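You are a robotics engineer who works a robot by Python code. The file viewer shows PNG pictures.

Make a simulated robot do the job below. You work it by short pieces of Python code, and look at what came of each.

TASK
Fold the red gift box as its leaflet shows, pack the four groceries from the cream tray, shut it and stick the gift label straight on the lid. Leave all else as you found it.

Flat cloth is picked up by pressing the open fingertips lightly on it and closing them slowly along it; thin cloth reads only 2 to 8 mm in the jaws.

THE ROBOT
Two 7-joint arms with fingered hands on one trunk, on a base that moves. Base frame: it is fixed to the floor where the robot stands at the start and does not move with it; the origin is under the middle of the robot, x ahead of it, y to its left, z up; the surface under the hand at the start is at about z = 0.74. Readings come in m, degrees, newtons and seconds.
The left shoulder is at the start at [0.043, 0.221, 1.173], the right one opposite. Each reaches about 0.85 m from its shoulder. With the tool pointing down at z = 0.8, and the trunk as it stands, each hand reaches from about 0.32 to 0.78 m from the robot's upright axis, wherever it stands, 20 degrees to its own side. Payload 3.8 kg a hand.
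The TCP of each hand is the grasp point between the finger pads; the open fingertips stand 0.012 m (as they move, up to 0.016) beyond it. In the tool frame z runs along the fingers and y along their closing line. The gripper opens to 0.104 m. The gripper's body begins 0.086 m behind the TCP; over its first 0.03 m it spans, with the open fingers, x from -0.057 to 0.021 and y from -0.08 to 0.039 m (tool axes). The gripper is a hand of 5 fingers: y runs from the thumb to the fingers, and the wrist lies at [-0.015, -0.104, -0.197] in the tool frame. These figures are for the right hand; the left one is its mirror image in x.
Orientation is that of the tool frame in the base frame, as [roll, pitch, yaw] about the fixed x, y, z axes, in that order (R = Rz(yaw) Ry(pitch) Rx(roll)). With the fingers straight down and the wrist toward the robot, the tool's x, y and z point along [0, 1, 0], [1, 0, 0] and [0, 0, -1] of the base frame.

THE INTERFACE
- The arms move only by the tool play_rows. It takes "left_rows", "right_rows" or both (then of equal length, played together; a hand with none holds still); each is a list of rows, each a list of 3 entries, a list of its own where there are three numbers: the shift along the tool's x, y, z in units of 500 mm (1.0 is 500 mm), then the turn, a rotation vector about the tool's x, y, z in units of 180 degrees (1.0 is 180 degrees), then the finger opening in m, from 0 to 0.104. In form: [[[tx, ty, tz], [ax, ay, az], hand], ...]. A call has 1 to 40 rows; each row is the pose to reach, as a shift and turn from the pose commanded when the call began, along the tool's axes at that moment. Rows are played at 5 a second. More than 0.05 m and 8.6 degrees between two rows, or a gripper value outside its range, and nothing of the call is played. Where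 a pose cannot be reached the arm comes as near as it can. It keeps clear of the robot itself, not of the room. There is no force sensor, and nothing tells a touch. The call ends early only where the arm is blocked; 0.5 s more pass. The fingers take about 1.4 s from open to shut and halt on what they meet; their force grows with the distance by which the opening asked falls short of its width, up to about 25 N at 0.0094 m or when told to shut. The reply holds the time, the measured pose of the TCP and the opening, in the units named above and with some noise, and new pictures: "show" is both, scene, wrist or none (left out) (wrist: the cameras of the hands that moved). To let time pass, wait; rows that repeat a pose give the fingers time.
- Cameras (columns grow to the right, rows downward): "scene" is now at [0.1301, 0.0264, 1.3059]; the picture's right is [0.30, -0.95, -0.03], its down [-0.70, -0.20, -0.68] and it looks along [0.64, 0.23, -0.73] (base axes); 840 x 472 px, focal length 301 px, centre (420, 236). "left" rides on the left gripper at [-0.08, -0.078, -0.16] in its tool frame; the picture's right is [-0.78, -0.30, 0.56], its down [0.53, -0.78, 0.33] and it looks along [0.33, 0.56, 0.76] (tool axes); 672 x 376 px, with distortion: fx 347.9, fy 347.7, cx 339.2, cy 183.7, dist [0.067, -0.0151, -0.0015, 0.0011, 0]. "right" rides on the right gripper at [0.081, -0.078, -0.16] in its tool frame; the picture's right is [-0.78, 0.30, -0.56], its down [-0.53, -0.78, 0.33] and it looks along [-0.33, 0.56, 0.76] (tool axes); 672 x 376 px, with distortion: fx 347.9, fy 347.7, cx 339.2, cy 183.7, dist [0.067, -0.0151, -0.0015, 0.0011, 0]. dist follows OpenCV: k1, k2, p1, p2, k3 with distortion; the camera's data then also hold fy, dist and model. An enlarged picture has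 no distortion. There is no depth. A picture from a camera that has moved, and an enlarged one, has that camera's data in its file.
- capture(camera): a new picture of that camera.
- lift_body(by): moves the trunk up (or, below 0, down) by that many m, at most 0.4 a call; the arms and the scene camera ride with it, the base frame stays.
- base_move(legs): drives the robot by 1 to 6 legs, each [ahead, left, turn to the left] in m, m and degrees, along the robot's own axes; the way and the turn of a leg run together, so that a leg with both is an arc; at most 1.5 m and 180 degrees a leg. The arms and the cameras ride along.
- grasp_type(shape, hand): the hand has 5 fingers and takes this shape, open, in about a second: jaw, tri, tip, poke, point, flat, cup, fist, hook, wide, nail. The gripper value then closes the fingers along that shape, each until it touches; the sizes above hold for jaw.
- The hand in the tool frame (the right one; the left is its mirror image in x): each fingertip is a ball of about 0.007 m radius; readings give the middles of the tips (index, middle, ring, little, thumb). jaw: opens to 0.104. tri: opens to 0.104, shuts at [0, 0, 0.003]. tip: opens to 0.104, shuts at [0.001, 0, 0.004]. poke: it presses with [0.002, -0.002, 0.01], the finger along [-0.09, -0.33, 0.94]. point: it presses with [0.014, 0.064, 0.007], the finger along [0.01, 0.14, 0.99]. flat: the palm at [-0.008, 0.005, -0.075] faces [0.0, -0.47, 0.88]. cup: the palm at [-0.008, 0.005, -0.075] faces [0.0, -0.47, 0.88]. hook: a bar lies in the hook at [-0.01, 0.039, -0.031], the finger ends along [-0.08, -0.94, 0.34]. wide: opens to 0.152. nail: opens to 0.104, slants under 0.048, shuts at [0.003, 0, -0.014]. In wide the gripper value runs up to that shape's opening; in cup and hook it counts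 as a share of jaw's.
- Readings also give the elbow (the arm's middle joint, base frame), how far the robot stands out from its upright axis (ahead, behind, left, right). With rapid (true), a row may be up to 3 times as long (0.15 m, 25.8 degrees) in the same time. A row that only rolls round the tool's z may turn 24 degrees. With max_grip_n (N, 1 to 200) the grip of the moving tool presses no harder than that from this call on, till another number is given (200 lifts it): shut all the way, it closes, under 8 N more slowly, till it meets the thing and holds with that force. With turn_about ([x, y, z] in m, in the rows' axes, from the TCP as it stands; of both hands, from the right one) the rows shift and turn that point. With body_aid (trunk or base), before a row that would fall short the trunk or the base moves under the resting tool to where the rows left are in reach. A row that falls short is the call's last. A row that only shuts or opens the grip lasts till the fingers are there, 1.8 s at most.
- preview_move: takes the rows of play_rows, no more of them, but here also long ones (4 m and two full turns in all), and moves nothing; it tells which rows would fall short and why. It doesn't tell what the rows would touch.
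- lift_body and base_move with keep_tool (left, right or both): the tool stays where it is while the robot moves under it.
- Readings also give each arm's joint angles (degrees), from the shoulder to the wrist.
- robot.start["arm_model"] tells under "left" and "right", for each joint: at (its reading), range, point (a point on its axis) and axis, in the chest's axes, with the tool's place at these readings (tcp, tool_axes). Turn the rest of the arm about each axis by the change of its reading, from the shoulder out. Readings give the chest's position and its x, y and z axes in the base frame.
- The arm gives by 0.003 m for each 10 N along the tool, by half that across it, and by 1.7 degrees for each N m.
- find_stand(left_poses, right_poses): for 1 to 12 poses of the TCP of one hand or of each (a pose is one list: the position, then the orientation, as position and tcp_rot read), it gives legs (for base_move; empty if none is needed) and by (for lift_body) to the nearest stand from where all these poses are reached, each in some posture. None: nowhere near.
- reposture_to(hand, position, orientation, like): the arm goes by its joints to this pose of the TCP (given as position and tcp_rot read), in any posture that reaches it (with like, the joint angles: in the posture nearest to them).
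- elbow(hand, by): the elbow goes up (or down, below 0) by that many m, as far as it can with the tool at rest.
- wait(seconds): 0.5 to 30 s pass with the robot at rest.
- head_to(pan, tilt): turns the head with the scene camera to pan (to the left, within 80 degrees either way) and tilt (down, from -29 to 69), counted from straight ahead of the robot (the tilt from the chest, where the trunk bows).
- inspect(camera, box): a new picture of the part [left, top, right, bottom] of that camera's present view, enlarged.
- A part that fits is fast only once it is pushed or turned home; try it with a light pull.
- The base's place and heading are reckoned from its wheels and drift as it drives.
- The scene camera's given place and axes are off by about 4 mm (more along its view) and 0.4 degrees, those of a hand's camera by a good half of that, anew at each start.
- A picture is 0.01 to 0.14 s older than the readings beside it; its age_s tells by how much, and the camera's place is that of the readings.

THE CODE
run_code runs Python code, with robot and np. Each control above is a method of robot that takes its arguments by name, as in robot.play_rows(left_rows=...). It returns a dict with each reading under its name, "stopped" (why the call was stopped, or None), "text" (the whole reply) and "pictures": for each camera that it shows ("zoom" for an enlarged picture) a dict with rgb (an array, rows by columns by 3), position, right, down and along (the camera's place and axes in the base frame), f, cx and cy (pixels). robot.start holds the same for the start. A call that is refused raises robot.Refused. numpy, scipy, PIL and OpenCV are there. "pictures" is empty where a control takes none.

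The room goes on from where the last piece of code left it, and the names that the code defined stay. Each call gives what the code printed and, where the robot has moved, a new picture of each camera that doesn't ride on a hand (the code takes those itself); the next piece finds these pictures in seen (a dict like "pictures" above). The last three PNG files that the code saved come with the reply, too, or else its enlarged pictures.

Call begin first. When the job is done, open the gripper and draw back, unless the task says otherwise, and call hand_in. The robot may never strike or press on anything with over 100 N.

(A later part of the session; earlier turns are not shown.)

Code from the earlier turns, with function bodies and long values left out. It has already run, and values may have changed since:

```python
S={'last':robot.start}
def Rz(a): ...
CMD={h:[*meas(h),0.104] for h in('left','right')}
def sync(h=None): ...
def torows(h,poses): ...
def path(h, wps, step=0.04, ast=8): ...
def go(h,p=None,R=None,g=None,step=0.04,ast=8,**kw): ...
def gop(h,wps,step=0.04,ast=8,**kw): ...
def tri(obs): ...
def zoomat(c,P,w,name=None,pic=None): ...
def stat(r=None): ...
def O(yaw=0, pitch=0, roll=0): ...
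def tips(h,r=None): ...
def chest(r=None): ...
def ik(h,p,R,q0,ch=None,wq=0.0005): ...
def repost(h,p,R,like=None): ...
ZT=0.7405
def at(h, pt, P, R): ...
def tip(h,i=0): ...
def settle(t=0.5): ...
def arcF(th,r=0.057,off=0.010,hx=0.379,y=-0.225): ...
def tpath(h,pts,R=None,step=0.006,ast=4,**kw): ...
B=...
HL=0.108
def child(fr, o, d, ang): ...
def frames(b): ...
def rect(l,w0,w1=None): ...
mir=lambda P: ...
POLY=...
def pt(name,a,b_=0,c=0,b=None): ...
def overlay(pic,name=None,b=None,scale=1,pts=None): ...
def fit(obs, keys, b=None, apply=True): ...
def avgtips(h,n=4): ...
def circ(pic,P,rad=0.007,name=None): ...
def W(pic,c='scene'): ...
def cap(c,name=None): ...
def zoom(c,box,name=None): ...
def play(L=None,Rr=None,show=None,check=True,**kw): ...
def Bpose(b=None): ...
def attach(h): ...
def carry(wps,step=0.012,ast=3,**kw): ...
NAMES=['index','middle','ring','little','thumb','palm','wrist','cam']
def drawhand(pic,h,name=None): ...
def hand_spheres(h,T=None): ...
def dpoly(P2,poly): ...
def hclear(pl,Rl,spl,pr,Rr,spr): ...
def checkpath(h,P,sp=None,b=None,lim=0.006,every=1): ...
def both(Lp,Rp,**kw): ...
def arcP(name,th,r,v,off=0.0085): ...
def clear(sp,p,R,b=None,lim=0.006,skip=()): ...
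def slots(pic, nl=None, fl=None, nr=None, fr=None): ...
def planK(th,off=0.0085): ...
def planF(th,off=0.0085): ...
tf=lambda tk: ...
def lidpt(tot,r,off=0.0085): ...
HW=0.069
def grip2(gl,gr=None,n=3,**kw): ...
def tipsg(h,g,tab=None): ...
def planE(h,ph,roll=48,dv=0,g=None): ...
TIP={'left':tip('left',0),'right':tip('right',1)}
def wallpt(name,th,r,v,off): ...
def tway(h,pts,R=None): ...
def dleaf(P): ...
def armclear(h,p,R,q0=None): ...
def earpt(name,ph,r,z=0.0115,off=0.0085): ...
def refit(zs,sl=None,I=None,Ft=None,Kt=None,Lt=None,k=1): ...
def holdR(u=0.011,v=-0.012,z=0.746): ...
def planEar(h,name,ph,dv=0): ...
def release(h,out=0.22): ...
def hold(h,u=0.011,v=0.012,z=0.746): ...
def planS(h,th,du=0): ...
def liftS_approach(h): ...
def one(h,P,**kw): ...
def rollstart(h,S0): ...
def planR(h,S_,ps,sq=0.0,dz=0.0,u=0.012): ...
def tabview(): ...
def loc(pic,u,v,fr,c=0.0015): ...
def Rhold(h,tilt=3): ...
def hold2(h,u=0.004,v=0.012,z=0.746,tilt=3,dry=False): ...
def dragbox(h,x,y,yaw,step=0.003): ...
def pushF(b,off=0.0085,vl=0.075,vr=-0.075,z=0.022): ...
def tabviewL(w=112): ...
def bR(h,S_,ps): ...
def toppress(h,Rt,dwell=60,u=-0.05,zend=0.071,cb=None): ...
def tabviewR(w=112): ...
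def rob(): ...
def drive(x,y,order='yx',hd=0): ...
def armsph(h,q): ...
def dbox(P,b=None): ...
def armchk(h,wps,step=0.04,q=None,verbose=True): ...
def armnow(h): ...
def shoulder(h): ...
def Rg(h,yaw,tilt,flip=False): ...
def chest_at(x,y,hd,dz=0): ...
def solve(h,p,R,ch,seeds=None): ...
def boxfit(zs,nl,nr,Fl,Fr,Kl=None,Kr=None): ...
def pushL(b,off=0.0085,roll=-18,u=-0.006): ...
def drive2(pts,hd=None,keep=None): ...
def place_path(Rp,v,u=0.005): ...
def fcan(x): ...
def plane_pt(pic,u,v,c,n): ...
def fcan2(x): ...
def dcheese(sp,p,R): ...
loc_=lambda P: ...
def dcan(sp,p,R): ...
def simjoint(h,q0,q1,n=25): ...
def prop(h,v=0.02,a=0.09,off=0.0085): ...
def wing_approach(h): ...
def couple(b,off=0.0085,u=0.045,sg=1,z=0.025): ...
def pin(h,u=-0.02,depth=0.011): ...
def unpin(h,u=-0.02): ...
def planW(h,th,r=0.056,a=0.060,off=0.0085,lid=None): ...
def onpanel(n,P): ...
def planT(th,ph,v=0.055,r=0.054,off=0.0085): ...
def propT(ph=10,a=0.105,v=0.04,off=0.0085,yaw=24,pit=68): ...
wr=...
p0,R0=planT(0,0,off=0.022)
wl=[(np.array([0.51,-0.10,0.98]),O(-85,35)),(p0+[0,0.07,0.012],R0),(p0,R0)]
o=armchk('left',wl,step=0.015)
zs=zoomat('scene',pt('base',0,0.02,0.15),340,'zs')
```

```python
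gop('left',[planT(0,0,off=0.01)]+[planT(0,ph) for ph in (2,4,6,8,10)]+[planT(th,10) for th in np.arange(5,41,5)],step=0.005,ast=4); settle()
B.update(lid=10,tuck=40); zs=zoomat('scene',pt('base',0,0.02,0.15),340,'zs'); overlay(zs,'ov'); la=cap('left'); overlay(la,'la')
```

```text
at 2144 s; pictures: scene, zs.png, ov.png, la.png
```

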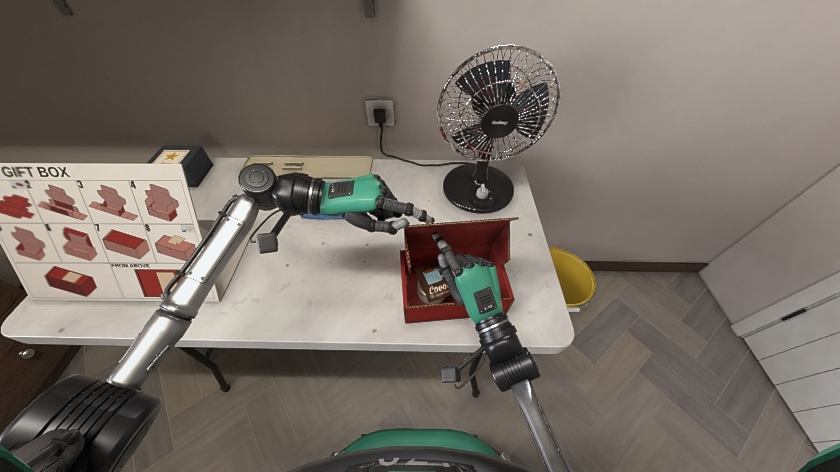

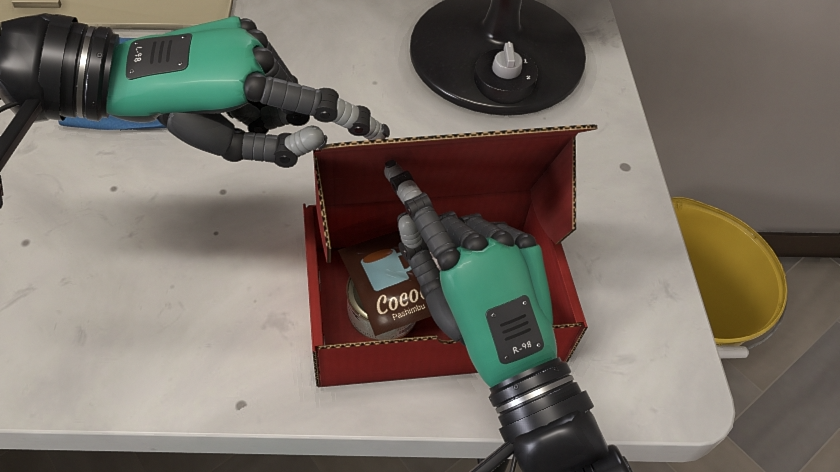

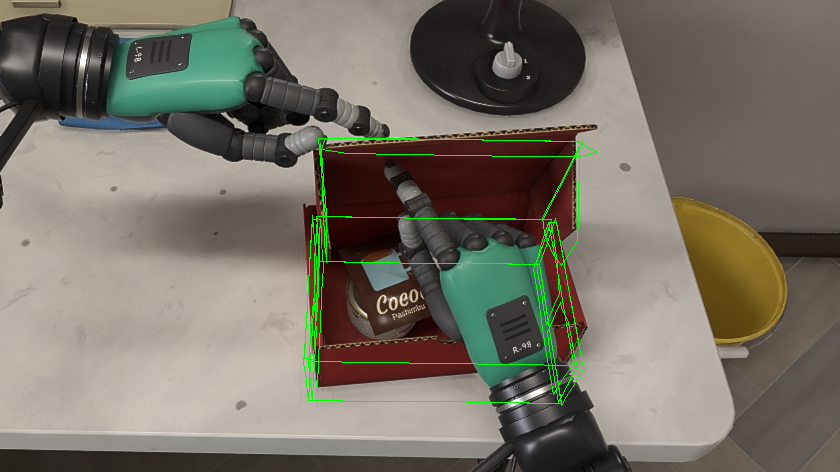

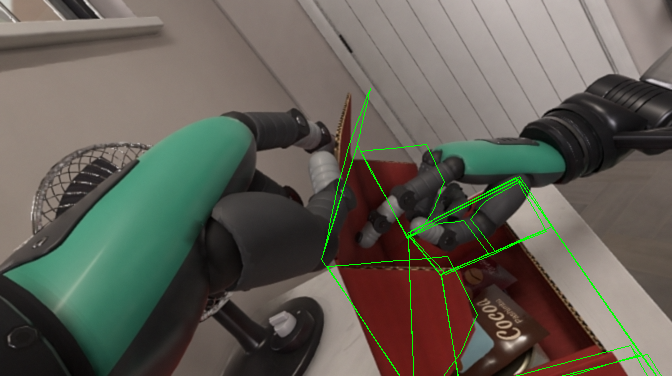

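```python
import inspect as _ins
print(B)
stat()
```

```text
{'x': 0.4655, 'y': -0.3206, 'z': 0.742, 'yaw': -2.6167, 'pitch': 0, 'roll': 0, 'F': 91, 'K': 89.5, 'FL': 90, 'FR': 90, 'KL': 90, 'KR': 90, 'SL': 90, 'SR': 90, 'PL': 92, 'PR': 88, 'IL': 88, 'IR': 92, 'lid': 10, 'tuck': 40, 'WL': 93.7506, 'WR': 93.7743}
left [ 0.4928 -0.2165  0.9545] [ -0.8 -37.5 -88.3] g 0.096 err mm [-0.3 -0.3  1.7] ang 0.7 J [23.1, 26.0, -20.3, 95.6, 99.3, -71.6, -67.8] elb [0.2  0.1  0.99]
right [ 0.4929 -0.3051  0.8601] [ -1.3 -67.9  22.8] g 0.0961 err mm [-1.5 -1.1 -1.1] ang 0.6 J [-18.6, -0.9, -9.7, 96.7, 150.7, -32.7, -155.8] elb [-0.02 -0.44  0.95]
t 2143.8 stopped None chest [ 0.035 -0.235  1.234]
at 2144 s; pictures: none, as the robot has not moved
```

```python
sc=cap('scene'); zs=zoomat('scene',pt('base',0.02,0,0.08),300,'zs',sc)
cl=cap('left','cl'); cr=cap('right','cr')
```

```text
at 2144 s; pictures: zs.png, cl.png, cr.png
```

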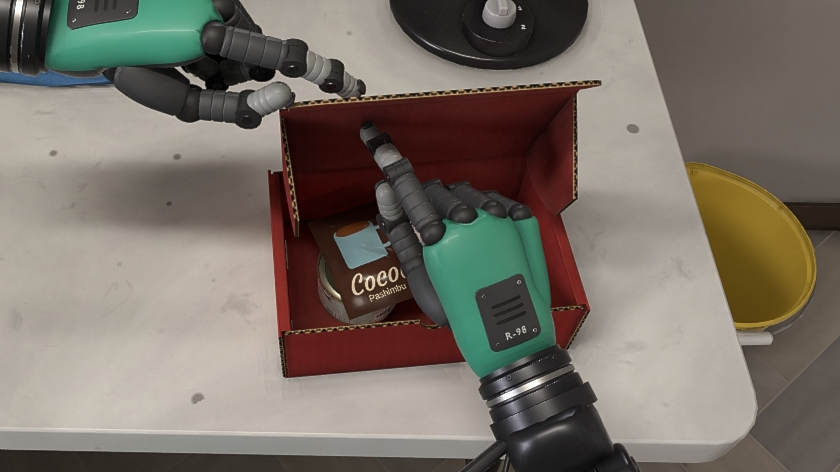

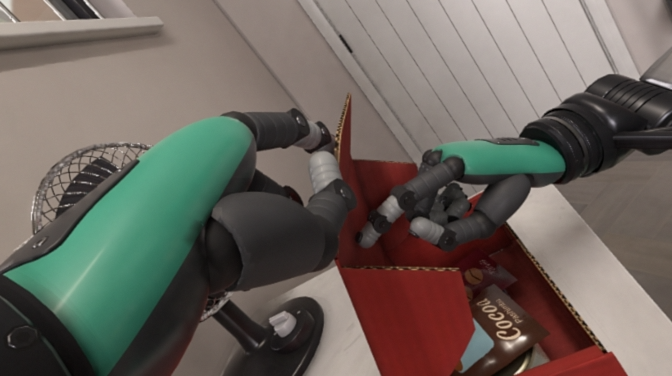

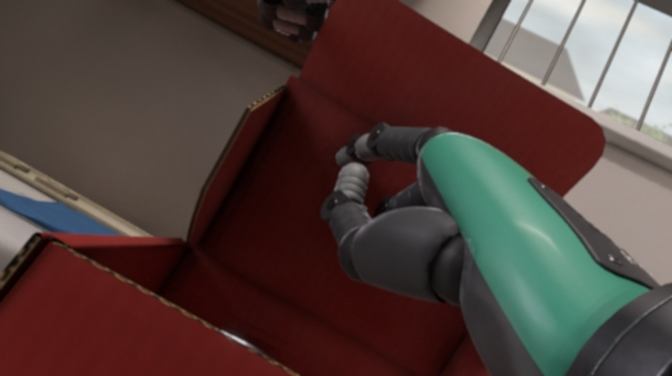

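```python
Bold=dict(B)
o=[(zs,284,377,'base',-HW,HL),(zs,284,333,'F',0.075,-0.1045),(zs,587,307,'F',0.075,0.1045),(zs,271,172,'SL',0.076,-0.069)]
print(pt('SL',0.076,-0.069),pt('SL',0.076,0.069),pt('K',0.075,0.1))
print(POLY['WL'],POLY['tuck'],POLY['lid'],POLY['F'])
fit(o,['x','y','yaw'])
overlay(zs,'ov',scale=1.5)
```

```text
[ 0.5394 -0.2159  0.818 ] [ 0.4015 -0.2096  0.818 ] [ 0.5396 -0.2239  0.817 ]
[(0, -0.002), (0.02, -0.008), (0.045, -0.03), (0.067, -0.058), (0.067, -0.105), (0, -0.127)] [(0, -0.092), (0.05, -0.092), (0.067, -0.075), (0.067, 0.075), (0.05, 0.092), (0, 0.092)] [(0, -0.097), (0.134, -0.097), (0.134, 0.097), (0, 0.097)] [(0, -0.1045), (0.075, -0.1045), (0.075, 0.1045), (0, 0.1045)]
{'x': 0.4886, 'y': -0.3221, 'yaw': 3.4165} resid mm [1.3 2.  4.1 0.9]
at 2144 s; pictures: ov.png
```

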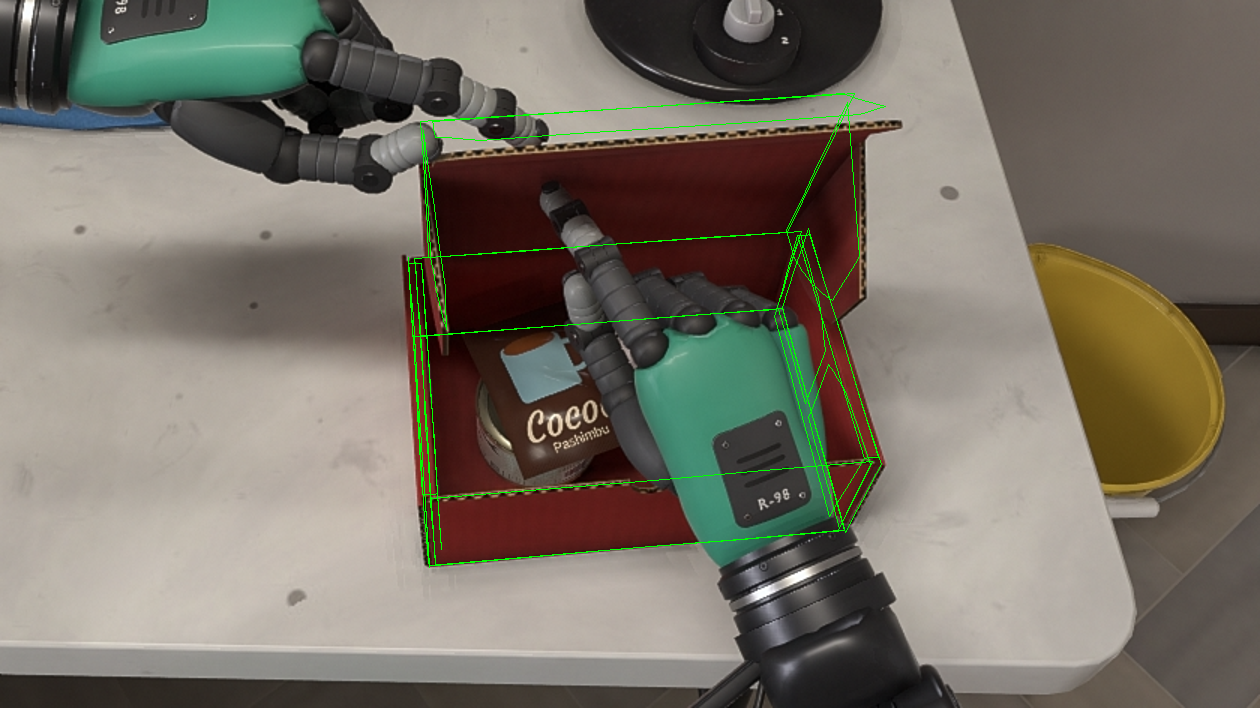

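```python
print(POLY['WR'])
o=[(zs,298,236,'WL',0.067,-0.058),(zs,577,200,'WR',0.067,0.058),(cl,468,312,'WL',0.067,-0.058),(cl,458,270,'WL',0.067,-0.105),(cl,337,266,'WL',0,-0.127),(cr,287,86,'WL',0,-0.127),(cr,187,243,'WL',0,-0.002),(zs,599,83,'tuck',0.058,-0.086),(cl,348,94,'tuck',0.063,-0.08)]
fit(o,['lid','tuck','WL','WR'])
overlay(zs,'ov',scale=1.5); overlay(cl,'ovl',scale=1.5); overlay(cr,'ovr',scale=1.5)
print(onpanel('lid',tips('right')[0]),onpanel('tuck',tips('left')[0]))
```

```text
[(0, 0.002), (0.02, 0.008), (0.045, 0.03), (0.067, 0.058), (0.067, 0.105), (0, 0.127)]
{'lid': 17.9929, 'tuck': 20.7949, 'WL': 96.1634, 'WR': 75.8951} resid mm [3.3 8.3 7.4 3.1 2.9 4.3 6.8 4.4 7.4]
[0.1118 0.0375 0.0137] [ 0.0588  0.056  -0.0041]
at 2144 s; pictures: ov.png, ovl.png, ovr.png
```

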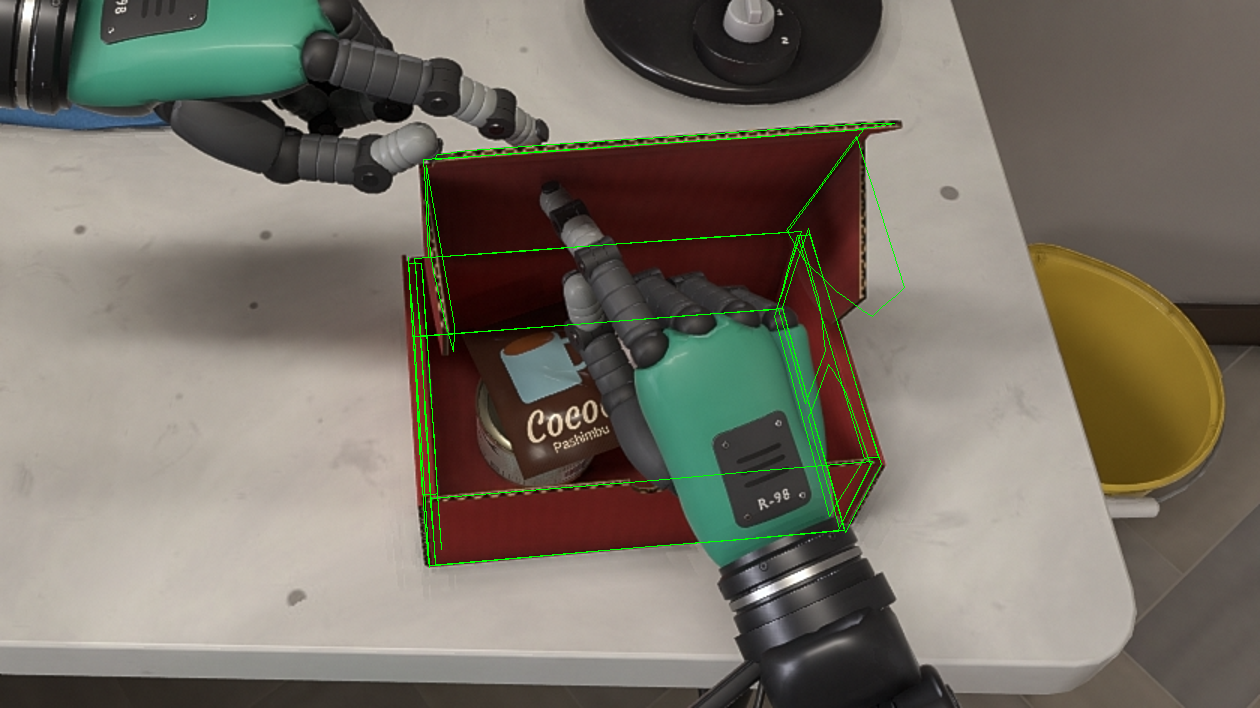

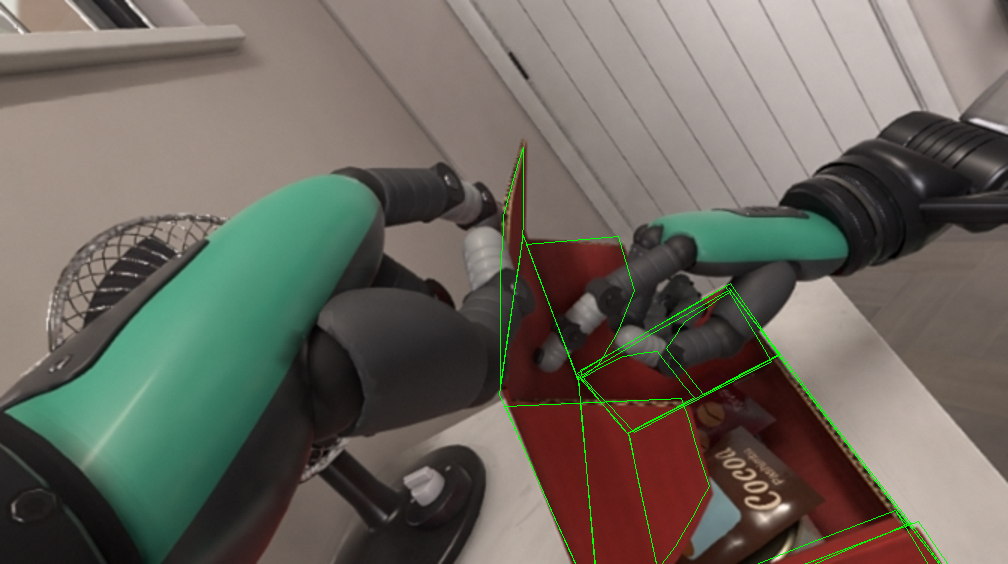

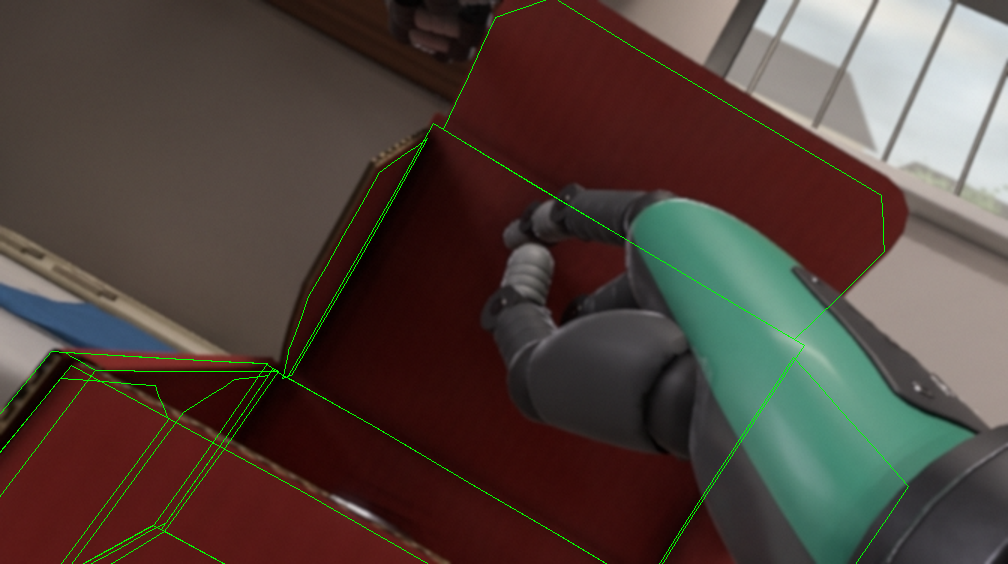

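```python
o=[(zs,298,236,'WL',0.067,-0.058),(zs,577,200,'WR',0.067,0.105),(cl,473,325,'WL',0.067,-0.058),(cl,458,270,'WL',0.067,-0.105),(cl,337,266,'WL',0,-0.127),(cr,289,80,'WL',0,-0.127),(cl,413,158,'WR',0.067,0.105),(zs,599,83,'tuck',0.058,-0.086),(cl,348,94,'tuck',0.063,-0.08)]
fit(o,['lid','tuck','WL','WR'])
print('right tip',np.round(loc_(tips('right')[0]),4),'left tip',np.round(loc_(tips('left')[0]),4))
p,R,_=CMD['left']
w=[(p+[0.02,0,0.012],R),(p+[0.04,0.005,0.025],R)]
gop('left',w,step=0.006); settle(0.7)
Ry_=Rz(B['yaw'])
t0=loc_(tips('right')[0])
wr=tway('right',[(pt('base',t0[0]-0.03,t0[1]-0.005,t0[2]),CMD['right'][1]),(pt('base',-0.05,0.01,0.185),Ry_@O(16,68)),(pt('base',-0.075,-0.03,0.19),Ry_@O(16,45)),(pt('base',-0.075,-0.17,0.19),Ry_@O(32,35))])
checkpath('right',path('right',wr,0.015,6),lim=0.008)
armchk('right',wr,step=0.015)
sc=cap('scene'); zs=zoomat('scene',pt('base',0.02,0,0.08),300,'zs',sc); cr=cap('right','cr')
```

```text
{'lid': 18.4861, 'tuck': 19.3547, 'WL': 94.0453, 'WR': 89.8282} resid mm [0.7 2.4 1.8 0.9 2.8 8.3 5.8 4.2 7. ]
right tip [0.0229 0.0375 0.1775] left tip [-0.0038  0.056   0.2515]
ikerr 0.0  leaf arm 585 hand 467  box arm 103 hand 12 q [ -62.   61.   28.  122.  164.  -20. -116.] elb [-0.05 -0.72  1.15]
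at 2147 s; pictures: scene, zs.png, cr.png
```

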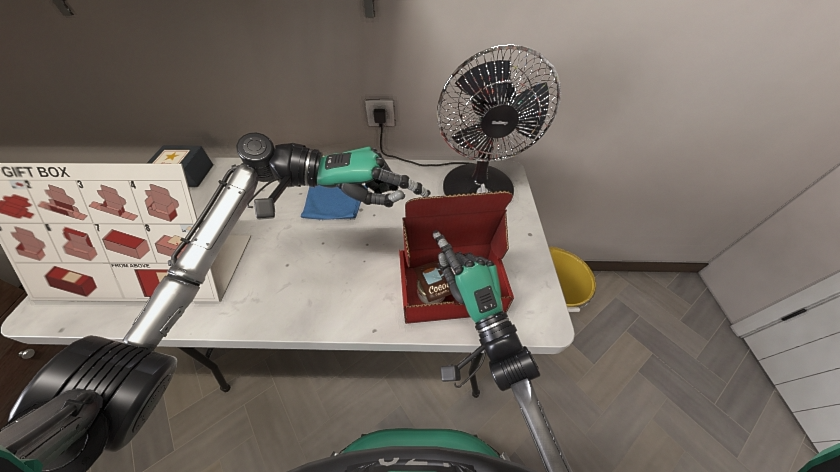

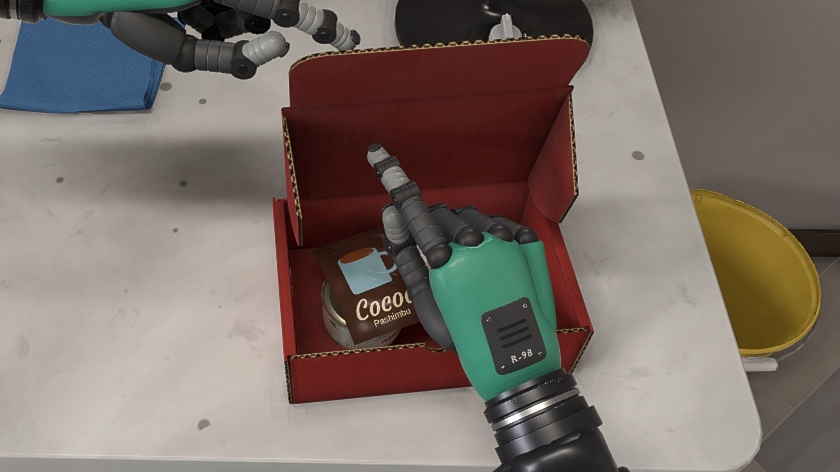

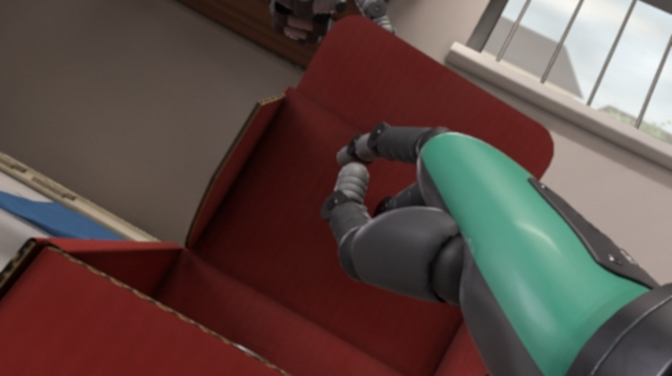

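```python
gop('right',wr[:3],step=0.015,ast=6); settle(0.5); stat()
def tuckR(ps):
    return Rz(B['yaw'])@O(np.interp(ps,[0,40,90,130,165,180],[-98,-88,-72,-55,-42,-40]),np.interp(ps,[0,40,90,130,165,180],[42,38,30,35,48,50]))
def planC(ph,th,v=-0.04,r=0.048,off=0.0085):
    b=dict(B); b.update(tuck=th,lid=ph); R=tuckR(ph+th)
    return at('left',TIP['left'],pt('tuck',r,v,-off,b=b),R),R
seq=[(14,3),(20,15),(40,18),(60,18),(80,18),(88,20),(87,50),(84,72),(79,84),(74,89),(69,93),(62,99),(58,106),(62,106),(68,103)]
Rp=Rz(B['yaw'])@O(70,6); pp=at('right',TIP['right'],pt('base',-0.01,-0.108,0.083),Rp)
spl=hand_spheres('left'); spr=hand_spheres('right')
q=S['last']['left_joint angles']
for ph,th in seq:
    p,R=planC(ph,th); b=dict(B); b.update(lid=ph,tuck=th)
    q,e,a=ik('left',p,R,q)
    print(ph,th,np.round(p,3),q.round(),round(e,1),clear(spl,p,R,b,0.006),clear(spr,pp,Rp,b,0.006),hclear(p,R,spl,pp,Rp,spr))
print(solve('right',pp,Rp,chest(),seeds=[S['last']['right_joint angles']]))
```

```text
left [ 0.5329 -0.2116  0.9795] [ -0.4 -37.4 -89. ] g 0.0002 err mm [-0.1 -0.3  1.7] ang 0.3 J [31.7, 24.0, -20.7, 87.2, 100.1, -75.2, -68.0] elb [0.24 0.09 1.01]
right [ 0.3787 -0.3847  0.8886] [ -0.6 -45.1  20.1] g 0.0961 err mm [ 0.3 -0.4  0.8] ang 0.5 J [-46.4, 23.4, -5.6, 133.6, 144.1, -1.8, -134.0] elb [-0.12 -0.56  1.03]
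t 2150.2 stopped None chest [ 0.035 -0.235  1.234]
14 3 [ 0.538 -0.312  0.955] [ 35.  12. -28.  78.  95. -68. -72.] 0.0 ['tuck:thumb -5'] ['SR:indexTip 1', 'PR:indexTip -1', 'IR:indexTip 2'] (139, 'index', 'middle')
20 15 [ 0.506 -0.312  0.949] [ 27.  16. -28.  92.  89. -62. -64.] 0.0 ['tuck:thumb -12'] ['SR:indexTip 1', 'PR:indexTip -1', 'IR:indexTip 2'] (128, 'index', 'palm')
40 18 [ 0.443 -0.312  0.917] [ 12.  20. -30. 108.  76. -53. -54.] 0.0 ['tuck:thumb -13'] ['WR:indexTip 2', 'SR:indexTip 1', 'PR:indexTip -1', 'IR:indexTip 2'] (108, 'index', 'index')
60 18 [ 0.397 -0.313  0.871] [  0.  21. -31. 115.  63. -45. -50.] 0.0 ['tuck:thumb -9'] ['WR:indexTip 2', 'SR:indexTip 1', 'PR:indexTip -1', 'IR:indexTip 2'] (104, 'index', 'index')
80 18 [ 0.37  -0.314  0.811] [-10.  19. -33. 112.  56. -34. -53.] 0.0 ['tuck:indexTip 0'] ['lid:indexTip 4', 'WR:indexTip 2', 'SR:indexTip 1', 'PR:indexTip -1', 'IR:indexTip 2'] (108, 'index', 'index')
88 20 [ 0.365 -0.316  0.783] [-12.  18. -34. 108.  58. -26. -57.] 0.0 ['tuck:ring 0'] ['lid:indexTip 4', 'WR:indexTip 4', 'SR:indexTip 1', 'PR:indexTip -1', 'IR:indexTip 2'] (109, 'index', 'index')
87 50 [ 0.366 -0.322  0.758] [-13.  19. -41. 102.  60.  -4. -58.] 0.0 ['tuck:indexTip 0'] ['lid:indexTip 3', 'WR:indexTip 3', 'SR:indexTip 1', 'PR:indexTip -1', 'IR:indexTip 2'] (105, 'index', 'index')
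84 72 [ 0.376 -0.327  0.748] [ -6.  21. -52.  93.  55.  17. -47.] 0.0 ['tuck:indexTip 0'] ['lid:indexTip 3', 'WR:indexTip 2', 'SR:indexTip 1', 'PR:indexTip -1', 'IR:indexTip 2'] (97, 'index', 'index')
79 84 [ 0.383 -0.329  0.755] [ -6.  20. -52.  92.  54.  21. -46.] 0.0 ['tuck:indexTip 0'] ['lid:indexTip 4', 'WR:indexTip 2', 'SR:indexTip 1', 'PR:indexTip -1', 'IR:indexTip 2'] (89, 'index', 'index')
74 89 [ 0.386 -0.329  0.766] [ -8.  20. -50.  94.  55.  19. -48.] 0.0 ['F:indexTip 5', 'tuck:indexTip 0'] ['WR:indexTip 2', 'SR:indexTip 1', 'PR:indexTip -1', 'IR:indexTip 2'] (85, 'index', 'index')
69 93 [ 0.389 -0.329  0.778] [ -9.  19. -48.  97.  56.  15. -51.] 0.0 ['F:indexTip 4', 'tuck:indexTip 0'] ['WR:indexTip 2', 'SR:indexTip 1', 'PR:indexTip -1', 'IR:indexTip 2'] (82, 'index', 'index')
62 99 [ 0.395 -0.328  0.793] [-12.  18. -44. 101.  56.  10. -53.] 0.0 ['tuck:indexTip 0'] ['WR:indexTip 2', 'SR:indexTip 1', 'PR:indexTip -1', 'IR:indexTip 2'] (79, 'index', 'index')
58 106 [ 0.402 -0.329  0.799] [-11.  17. -44. 101.  56.  11. -53.] 0.0 ['tuck:indexTip 0'] ['WR:indexTip 2', 'SR:indexTip 1', 'PR:indexTip -1', 'IR:indexTip 2'] (75, 'index', 'index')
62 106 [ 0.4   -0.33   0.789] [-10.  18. -47.  98.  55.  15. -51.] 0.0 ['tuck:indexTip 0'] ['WR:indexTip 2', 'SR:indexTip 1', 'PR:indexTip -1', 'IR:indexTip 2'] (75, 'index', 'index')
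68 103 [ 0.397 -0.33   0.775] [ -8.  18. -49.  94.  54.  19. -48.] 0.0 ['F:indexTip -1', 'tuck:indexTip 0'] ['WR:indexTip 2', 'SR:indexTip 1', 'PR:indexTip -1', 'IR:indexTip 2'] (77, 'index', 'index')
(array([-66., 125.,  26.,  99., 164., -25., -99.]), np.float64(19.6), np.float64(5.4), 'd 0.450', 'elb', array([ 0.24, -0.69,  1.27]), 'leaf 762 box 158')
at 2150 s; pictures: scene
```

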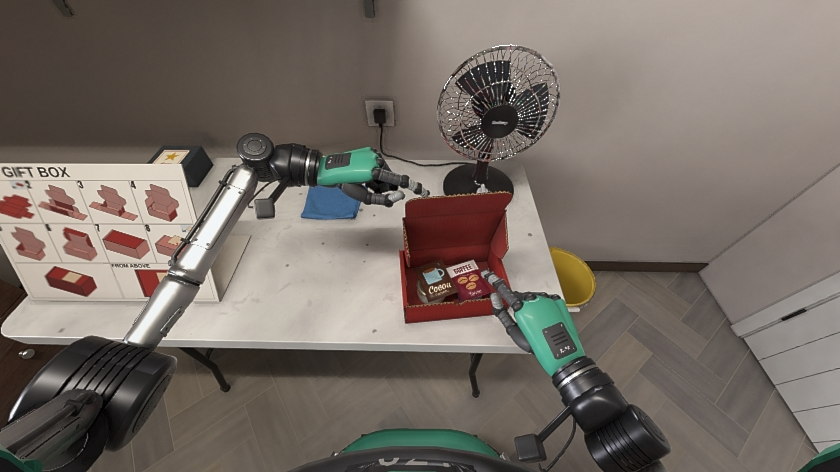

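```python
print(NAMES)
def mind(sp,p,R,b,excl):
    P=p+sp[:,:3]@R.T; f=frames(b); m=np.full(len(sp),1.0)
    for k,poly in POLY.items():
        O_,ex,ey,n=f[k]; Q=P-O_; m=np.minimum(m,np.hypot(dpoly(np.stack([Q@ex,Q@ey],1),poly),np.maximum(np.abs(Q@n)-0.0015,0))-sp[:,3])
    m=np.minimum(m,np.where(P[:,0]>0.36,P[:,2]-ZT-sp[:,3],1))
    return m[~excl].min()
ex=np.linalg.norm(spl[:,:3]-TIP['left'],axis=1)<0.022
for ph,th in [(14,3),(20,15),(40,18),(60,18),(88,20),(87,50),(79,84),(62,102)]:
    b=dict(B); b.update(lid=ph,tuck=th); res=[]
    for yw in range(-120,-19,10):
        for pi in range(10,71,10):
            for ro in (-40,-20,0,20,40):
                R=Rz(B['yaw'])@O(yw,pi,ro); p=at('left',TIP['left'],pt('tuck',0.048,-0.03,-0.0085,b=b),R)
                res.append((round(mind(spl,p,R,b,ex)*1000,1),yw,pi,ro))
    good=[r for r in res if r[0]>6]
    good.sort(key=lambda r:abs(r[1]+60)+abs(r[2]-40)+abs(r[3]))
    print(ph,th,good[:7])
for sd in ([0,40,0,80,30,-60,20],[0,40,0,80,-30,-60,60],[20,60,20,80,60,-60,-60],[20,60,20,80,-60,-60,100]):
    for yw,pi in ((52,5),(70,6),(70,15)):
        Rp=Rz(B['yaw'])@O(yw,pi); pp=at('right',TIP['right'],pt('base',-0.01,-0.108,0.083),Rp)
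        print(yw,pi,solve('right',pp,Rp,chest(),seeds=[sd]))
```

```text
['index', 'middle', 'ring', 'little', 'thumb', 'palm', 'wrist', 'cam']
14 3 [(np.float64(9.4), -110, 40, 0), (np.float64(6.2), -60, 50, 40), (np.float64(16.1), -120, 40, 0), (np.float64(11.3), -110, 30, 0), (np.float64(7.1), -110, 50, 0), (np.float64(6.1), -100, 20, 0), (np.float64(11.1), -100, 40, -20)]
20 15 [(np.float64(6.6), -110, 40, 0), (np.float64(8.3), -40, 10, 0), (np.float64(13.7), -120, 40, 0), (np.float64(11.9), -110, 30, 0), (np.float64(9.4), -100, 20, 0), (np.float64(6.7), -100, 40, -20), (np.float64(7.0), -90, 10, 0)]
40 18 [(np.float64(9.4), -60, 10, 0), (np.float64(7.9), -70, 10, 0), (np.float64(10.7), -50, 10, 0), (np.float64(6.5), -50, 30, 20), (np.float64(6.2), -40, 20, 0), (np.float64(9.5), -80, 10, 0), (np.float64(7.5), -60, 10, -20)]
60 18 [(np.float64(8.8), -60, 20, 0), (np.float64(16.2), -60, 10, 0), (np.float64(6.1), -60, 30, 20), (np.float64(11.7), -50, 20, 0), (np.float64(14.9), -70, 10, 0), (np.float64(10.3), -60, 20, 20), (np.float64(7.4), -60, 40, 40)]
88 20 [(np.float64(15.4), -60, 20, 0), (np.float64(6.5), -60, 40, 20), (np.float64(8.7), -50, 30, 0), (np.float64(11.4), -70, 20, 0), (np.float64(25.4), -60, 10, 0), (np.float64(15.5), -60, 30, 20), (np.float64(19.4), -50, 20, 0)]
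87 50 [(np.float64(7.3), -60, 20, 0), (np.float64(13.0), -60, 40, 20), (np.float64(11.9), -50, 30, 0), (np.float64(14.2), -40, 40, 0), (np.float64(12.2), -60, 10, 0), (np.float64(21.3), -60, 30, 20), (np.float64(17.4), -50, 20, 0)]
79 84 [(np.float64(13.3), -60, 40, 20), (np.float64(17.2), -40, 40, 0), (np.float64(15.2), -60, 30, 20), (np.float64(10.1), -60, 50, 20), (np.float64(25.2), -50, 40, 20), (np.float64(17.9), -40, 30, 0), (np.float64(13.7), -40, 50, 0)]
62 102 [(np.float64(13.0), -60, 40, 20), (np.float64(17.0), -40, 40, 0), (np.float64(14.7), -60, 30, 20), (np.float64(10.0), -60, 50, 20), (np.float64(25.2), -50, 40, 20), (np.float64(17.5), -40, 30, 0), (np.float64(13.9), -40, 50, 0)]
52 5 (array([ -0.,  39.,  -4., 104.,  70., -66., -50.]), np.float64(0.0), np.float64(0.0), 'd 0.429', 'elb', array([ 0.08, -0.64,  1.  ]), 'leaf 764 box 164')
70 6 (array([ 12.,  33.,  -5.,  90.,  74., -82., -72.]), np.float64(0.0), np.float64(0.0), 'd 0.481', 'elb', array([ 0.13, -0.62,  0.99]), 'leaf 773 box 167')
70 15 (array([ 11.,  28.,   1.,  85.,  79., -83., -81.]), np.float64(0.0), np.float64(0.0), 'd 0.499', 'elb', array([ 0.13, -0.6 ,  0.98]), 'leaf 796 box 192')
52 5 (array([ -0.,  32.,   1., 104.,  65., -72., -53.]), np.float64(0.0), np.float64(0.0), 'd 0.429', 'elb', array([ 0.08, -0.61,  0.98]), 'leaf 764 box 164')
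70 6 (array([ 12.,  24.,   3.,  90.,  65., -89., -75.]), np.float64(0.0), np.float64(0.0), 'd 0.481', 'elb', array([ 0.13, -0.58,  0.97]), 'leaf 773 box 167')
70 15 (array([ 12.,  18.,  11.,  85.,  68., -92., -83.]), np.float64(0.0), np.float64(0.0), 'd 0.499', 'elb', array([ 0.13, -0.56,  0.96]), 'leaf 781 box 190')
52 5 (array([ -0.,  39.,  -4., 104.,  70., -66., -50.]), np.float64(0.0), np.float64(0.0), 'd 0.429', 'elb', array([ 0.08, -0.64,  1.  ]), 'leaf 764 box 164')
70 6 (array([ 13.,  36.,  -8.,  90.,  77., -79., -71.]), np.float64(0.0), np.float64(0.0), 'd 0.481', 'elb', array([ 0.13, -0.63,  1.  ]), 'leaf 773 box 167')
70 15 (array([ 11.,  32.,  -3.,  85.,  83., -80., -80.]), np.float64(0.0), np.float64(0.0), 'd 0.499', 'elb', array([ 0.12, -0.61,  0.99]), 'leaf 796 box 192')
52 5 (array([ -0.,  32.,   0., 104.,  65., -71., -53.]), np.float64(0.0), np.float64(0.0), 'd 0.429', 'elb', array([ 0.08, -0.61,  0.98]), 'leaf 764 box 164')
70 6 (array([ 27.,  58., -41.,  90., -79.,  57., 109.]), np.float64(0.0), np.float64(0.0), 'd 0.480', 'elb', array([ 0.15, -0.7 ,  1.08]), 'leaf 773 box 167')
70 15 (array([ 23.,  56., -37.,  85., -68.,  57.,  97.]), np.float64(0.0), np.float64(0.0), 'd 0.499', 'elb', array([ 0.14, -0.69,  1.07]), 'leaf 796 box 192')
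at 2150 s; pictures: none, as the robot has not moved
```

```python
Rq=Rz(B['yaw'])@O(56,18); pq=at('right',TIP['right'],pt('base',-0.05,-0.185,0.16),Rq)
q0=S['last']['right_joint angles']
q1,e,a=ik('right',pq,Rq,[-10,40,0,110,70,-55,-45],wq=0.002); print(q1.round(),e,a)
o=simjoint('right',q0,q1); print(np.round(o[::3],3))
print(np.round(S['last']['left_fingertips'],3),CMD['left'][2],CMD['right'][2]); print(np.round(S['last']['right_fingertips'],3))
```

```text
[-10.  42.  17. 102.  95. -74. -70.] 0.003894639237969796 0.0021977832571444347
tool range [ 0.38 -0.57  0.88] [ 0.43 -0.38  0.91] leaf/box/table [0.551 0.026 0.156]
[[ 0.378 -0.384  0.889  0.552  0.08   0.173]
 [ 0.397 -0.388  0.9    0.551  0.063  0.175]
 [ 0.41  -0.393  0.905  0.551  0.054  0.169]
 [ 0.419 -0.402  0.905  0.555  0.053  0.168]
 [ 0.425 -0.418  0.899  0.565  0.057  0.166]
 [ 0.429 -0.443  0.892  0.583  0.045  0.162]
 [ 0.432 -0.477  0.884  0.61   0.027  0.16 ]
 [ 0.433 -0.519  0.88   0.648  0.041  0.161]
 [ 0.431 -0.568  0.883  0.693  0.083  0.156]]
[[-0.014  0.063 -0.   ]
 [ 0.01  -0.007 -0.058]
 [ 0.025 -0.01  -0.063]
 [ 0.037 -0.011 -0.067]
 [-0.018  0.03  -0.027]] 0.0 0.0
[[ 0.014  0.064 -0.001]
 [-0.009 -0.007 -0.056]
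 [-0.025 -0.009 -0.062]
 [-0.037 -0.01  -0.067]
 [ 0.017  0.031 -0.027]]
at 2150 s; pictures: none, as the robot has not moved
```

```python
w=tway('right',[(pt('base',-0.06,-0.17,0.20),Rz(B['yaw'])@O(16,45))])
checkpath('right',path('right',w,0.015,6),lim=0.012); armchk('right',w)
gop('right',w,step=0.025); settle(); stat()
q0=S['last']['right_joint angles']
Rq=Rz(B['yaw'])@O(52,18); pq=at('right',TIP['right'],pt('base',-0.05,-0.19,0.17),Rq)
q1,e,a=ik('right',pq,Rq,[-10,40,0,110,70,-55,-45],wq=0.002); print(q1.round(),e,a)
o=simjoint('right',q0,q1)
if o[:,4].min()>0.05:
    r=repost('right',pq,Rq,like=q1); settle(); stat()
```

```text
ikerr 0.0  leaf arm 736 hand 585  box arm 243 hand 52 q [ -50.   36.   17.  126.  155.  -14. -122.] elb [-0.1  -0.63  1.07]
left [ 0.533  -0.2116  0.9799] [ -0.4 -37.4 -89. ] g 0.0002 err mm [-0.  -0.3  2.1] ang 0.3 J [31.7, 24.0, -20.7, 87.3, 100.0, -75.2, -67.9] elb [0.24 0.09 1.01]
right [ 0.4021 -0.5245  0.8973] [ -0.3 -45.1  19.5] g 0.0961 err mm [ 0.4 -1.4 -0.5] ang 0.3 J [-48.1, 31.8, 17.7, 125.9, 139.3, -15.6, -107.9] elb [-0.11 -0.61  1.06]
t 2152.6 stopped None chest [ 0.035 -0.235  1.234]
[-14.  41.  21. 106.  94. -72. -66.] 0.003963995572597814 0.001915750585643664
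tool range [ 0.4  -0.57  0.89] [ 0.43 -0.5   0.91] leaf/box/table [0.65  0.059 0.166]
left [ 0.5317 -0.2114  0.978 ] [ -0.5 -37.4 -89. ] g 0.096 err mm [-1.4 -0.1  0.2] ang 0.4 J [31.7, 24.0, -20.7, 87.3, 100.0, -75.2, -67.8] elb [0.24 0.09 1.  ]
right [ 0.4275 -0.5716  0.8925] [  0.  -18.2  55.3] g 0.0961 err mm [-0.2 -0.1 -0.2] ang 0.2 J [-13.7, 40.8, 21.0, 106.1, 93.3, -72.5, -65.7] elb [ 0.03 -0.65  1.02]
t 2155.0 stopped None chest [ 0.036 -0.235  1.234]
at 2155 s; pictures: scene
```

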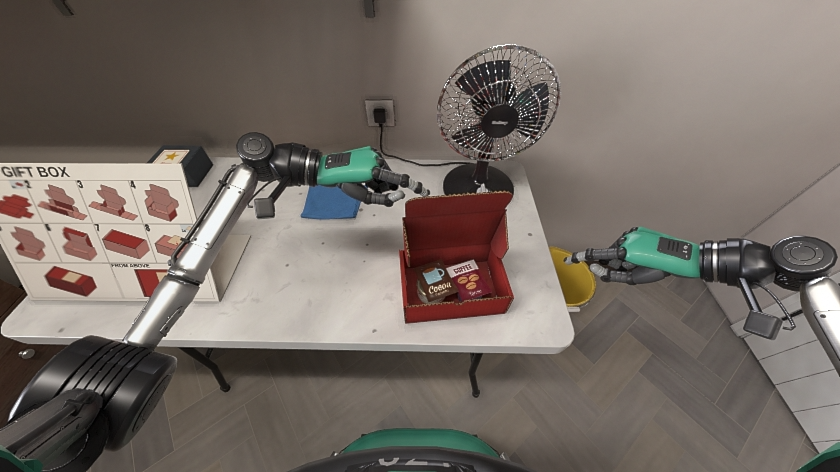

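```python
sc=cap('scene'); zs=zoomat('scene',pt('base',0.02,0,0.08),260,'zs',sc)
cr=cap('right','cr'); zr=zoomat('right',pt('base',0,0,0.08),330,'zr',cr)
```

```text
at 2155 s; pictures: zs.png, cr.png, zr.png
```

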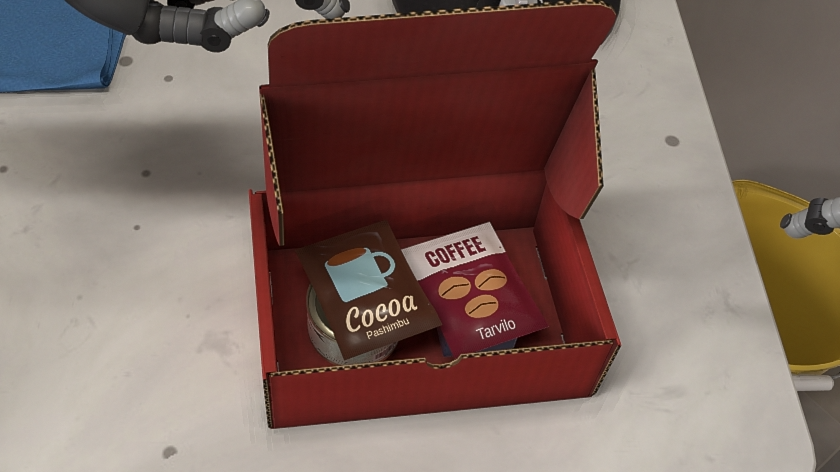

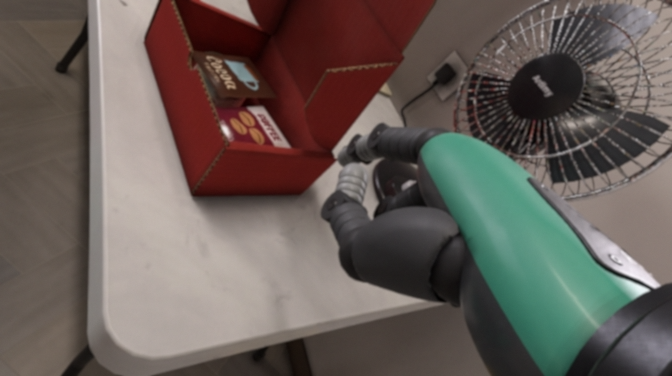

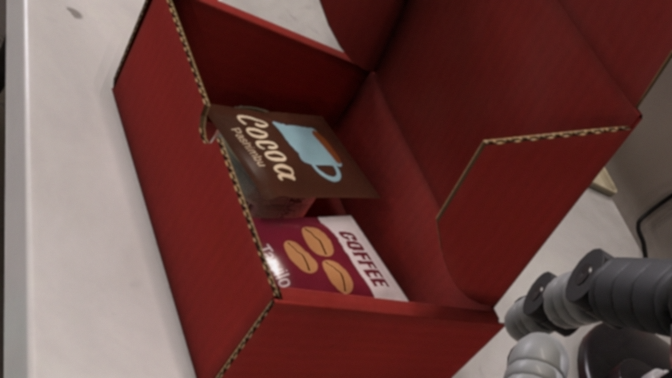

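```python
o=[(zs,270,428,'base',-HW,HL),(zs,594,396,'base',-HW,-HL),(zs,268,375,'F',0.075,-0.1045),(zs,616,342,'F',0.075,0.1045),(zs,251,192,'SL',0.076,-0.069),(cr,192,195,'base',-HW,-HL),(cr,301,194,'base',HW,-HL),(cr,145,41,'base',-HW,HL),(zr,277,294,'F',0.075,0.1045)]
fit(o,['x','y','yaw'])
o=[(zs,282,245,'WL',0.067,-0.058),(zs,601,185,'WR',0.067,0.105),(zs,583,218,'WR',0.067,0.058),(zs,262,88,'WL',0,-0.127),(zs,595,63,'WR',0,0.127),(zr,484,142,'WR',0.067,0.105),(zr,438,218,'WR',0.067,0.058),(zr,632,128,'WR',0,0.127),(zs,300,24,'tuck',0.067,0.07),(zs,590,2,'tuck',0.067,-0.07)]
fit(o,['lid','tuck','WL','WR'])
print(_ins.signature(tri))
for a,b_ in (((386,222),(382,197)),((298,249),(322,118)),((345,359),(207,106))):
    try:
        P=tri([(zs,*a),(zr,*b_)]); print(P, np.round(loc_(P[0] if isinstance(P,tuple) else P),3))
    except Exception as e: print(e)
overlay(zs,'ov',scale=1.5); overlay(zr,'ovr',scale=1.5)
```

```text
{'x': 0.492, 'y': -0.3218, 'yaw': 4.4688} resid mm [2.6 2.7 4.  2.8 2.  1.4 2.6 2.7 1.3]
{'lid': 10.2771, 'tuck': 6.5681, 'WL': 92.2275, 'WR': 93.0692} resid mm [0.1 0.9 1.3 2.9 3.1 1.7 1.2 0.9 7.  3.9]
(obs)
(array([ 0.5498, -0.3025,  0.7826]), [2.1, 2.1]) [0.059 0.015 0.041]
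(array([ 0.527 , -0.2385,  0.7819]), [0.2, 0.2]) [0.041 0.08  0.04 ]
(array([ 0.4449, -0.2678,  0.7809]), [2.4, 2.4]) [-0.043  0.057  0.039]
at 2155 s; pictures: ov.png, ovr.png
```

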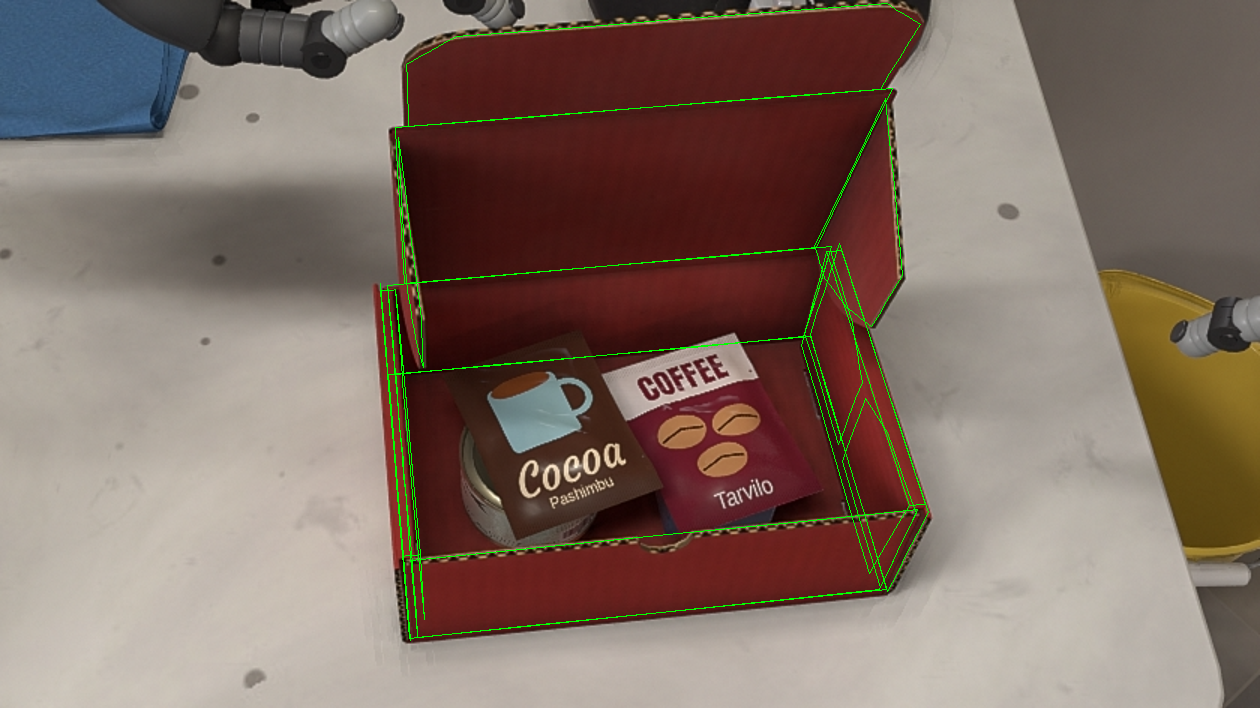

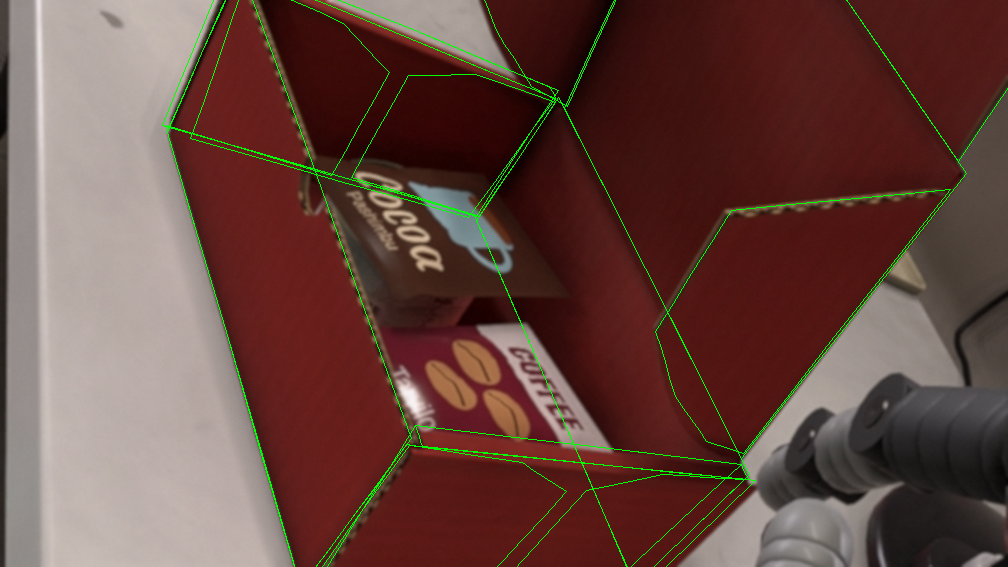

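```python
Rt=Rz(B['yaw'])@O(62,6)
w=tway('right',[(pt('base',-0.035,-0.16,0.125),Rz(B['yaw'])@O(58,12)),(pt('base',-0.015,-0.110,0.10),Rt)])
checkpath('right',path('right',w,0.015,6),lim=0.008); armchk('right',w,step=0.015)
gop('right',w,step=0.02,ast=6); settle(); sync('right')
tpath('right',[(pt('base',-0.015,-0.1085,0.089),Rt)],step=0.005); settle()
print(np.round(loc_(tips('right')[0]),4)); stat()
sc=cap('scene'); zs=zoomat('scene',pt('base',-0.015,-0.105,0.08),110,'zs',sc)
cr=cap('right'); zr=zoomat('right',pt('base',-0.015,-0.105,0.08),200,'zr',cr)
overlay(zs,'ov',pts=tips('right')[:1])
```

```text
ikerr 0.0  leaf arm 776 hand 609  box arm 186 hand 15 q [  8.  40.  -6.  98.  77. -74. -62.] elb [ 0.11 -0.64  1.01]
[-0.0144 -0.1073  0.0885]
left [ 0.5317 -0.2113  0.978 ] [ -0.5 -37.4 -89. ] g 0.0 err mm [-1.4  0.   0.2] ang 0.4 J [31.7, 24.0, -20.7, 87.3, 100.1, -75.2, -67.8] elb [0.24 0.09 1.  ]
right [ 0.4732 -0.4936  0.823 ] [-0.  -5.9 66.5] g 0.0961 err mm [-0.1  0.1 -1.5] ang 0.1 J [8.1, 39.9, -8.0, 96.4, 77.6, -72.3, -62.6] elb [ 0.11 -0.64  1.01]
t 2158.7 stopped None chest [ 0.036 -0.235  1.234]
at 2159 s; pictures: scene, zs.png, zr.png, ov.png
```

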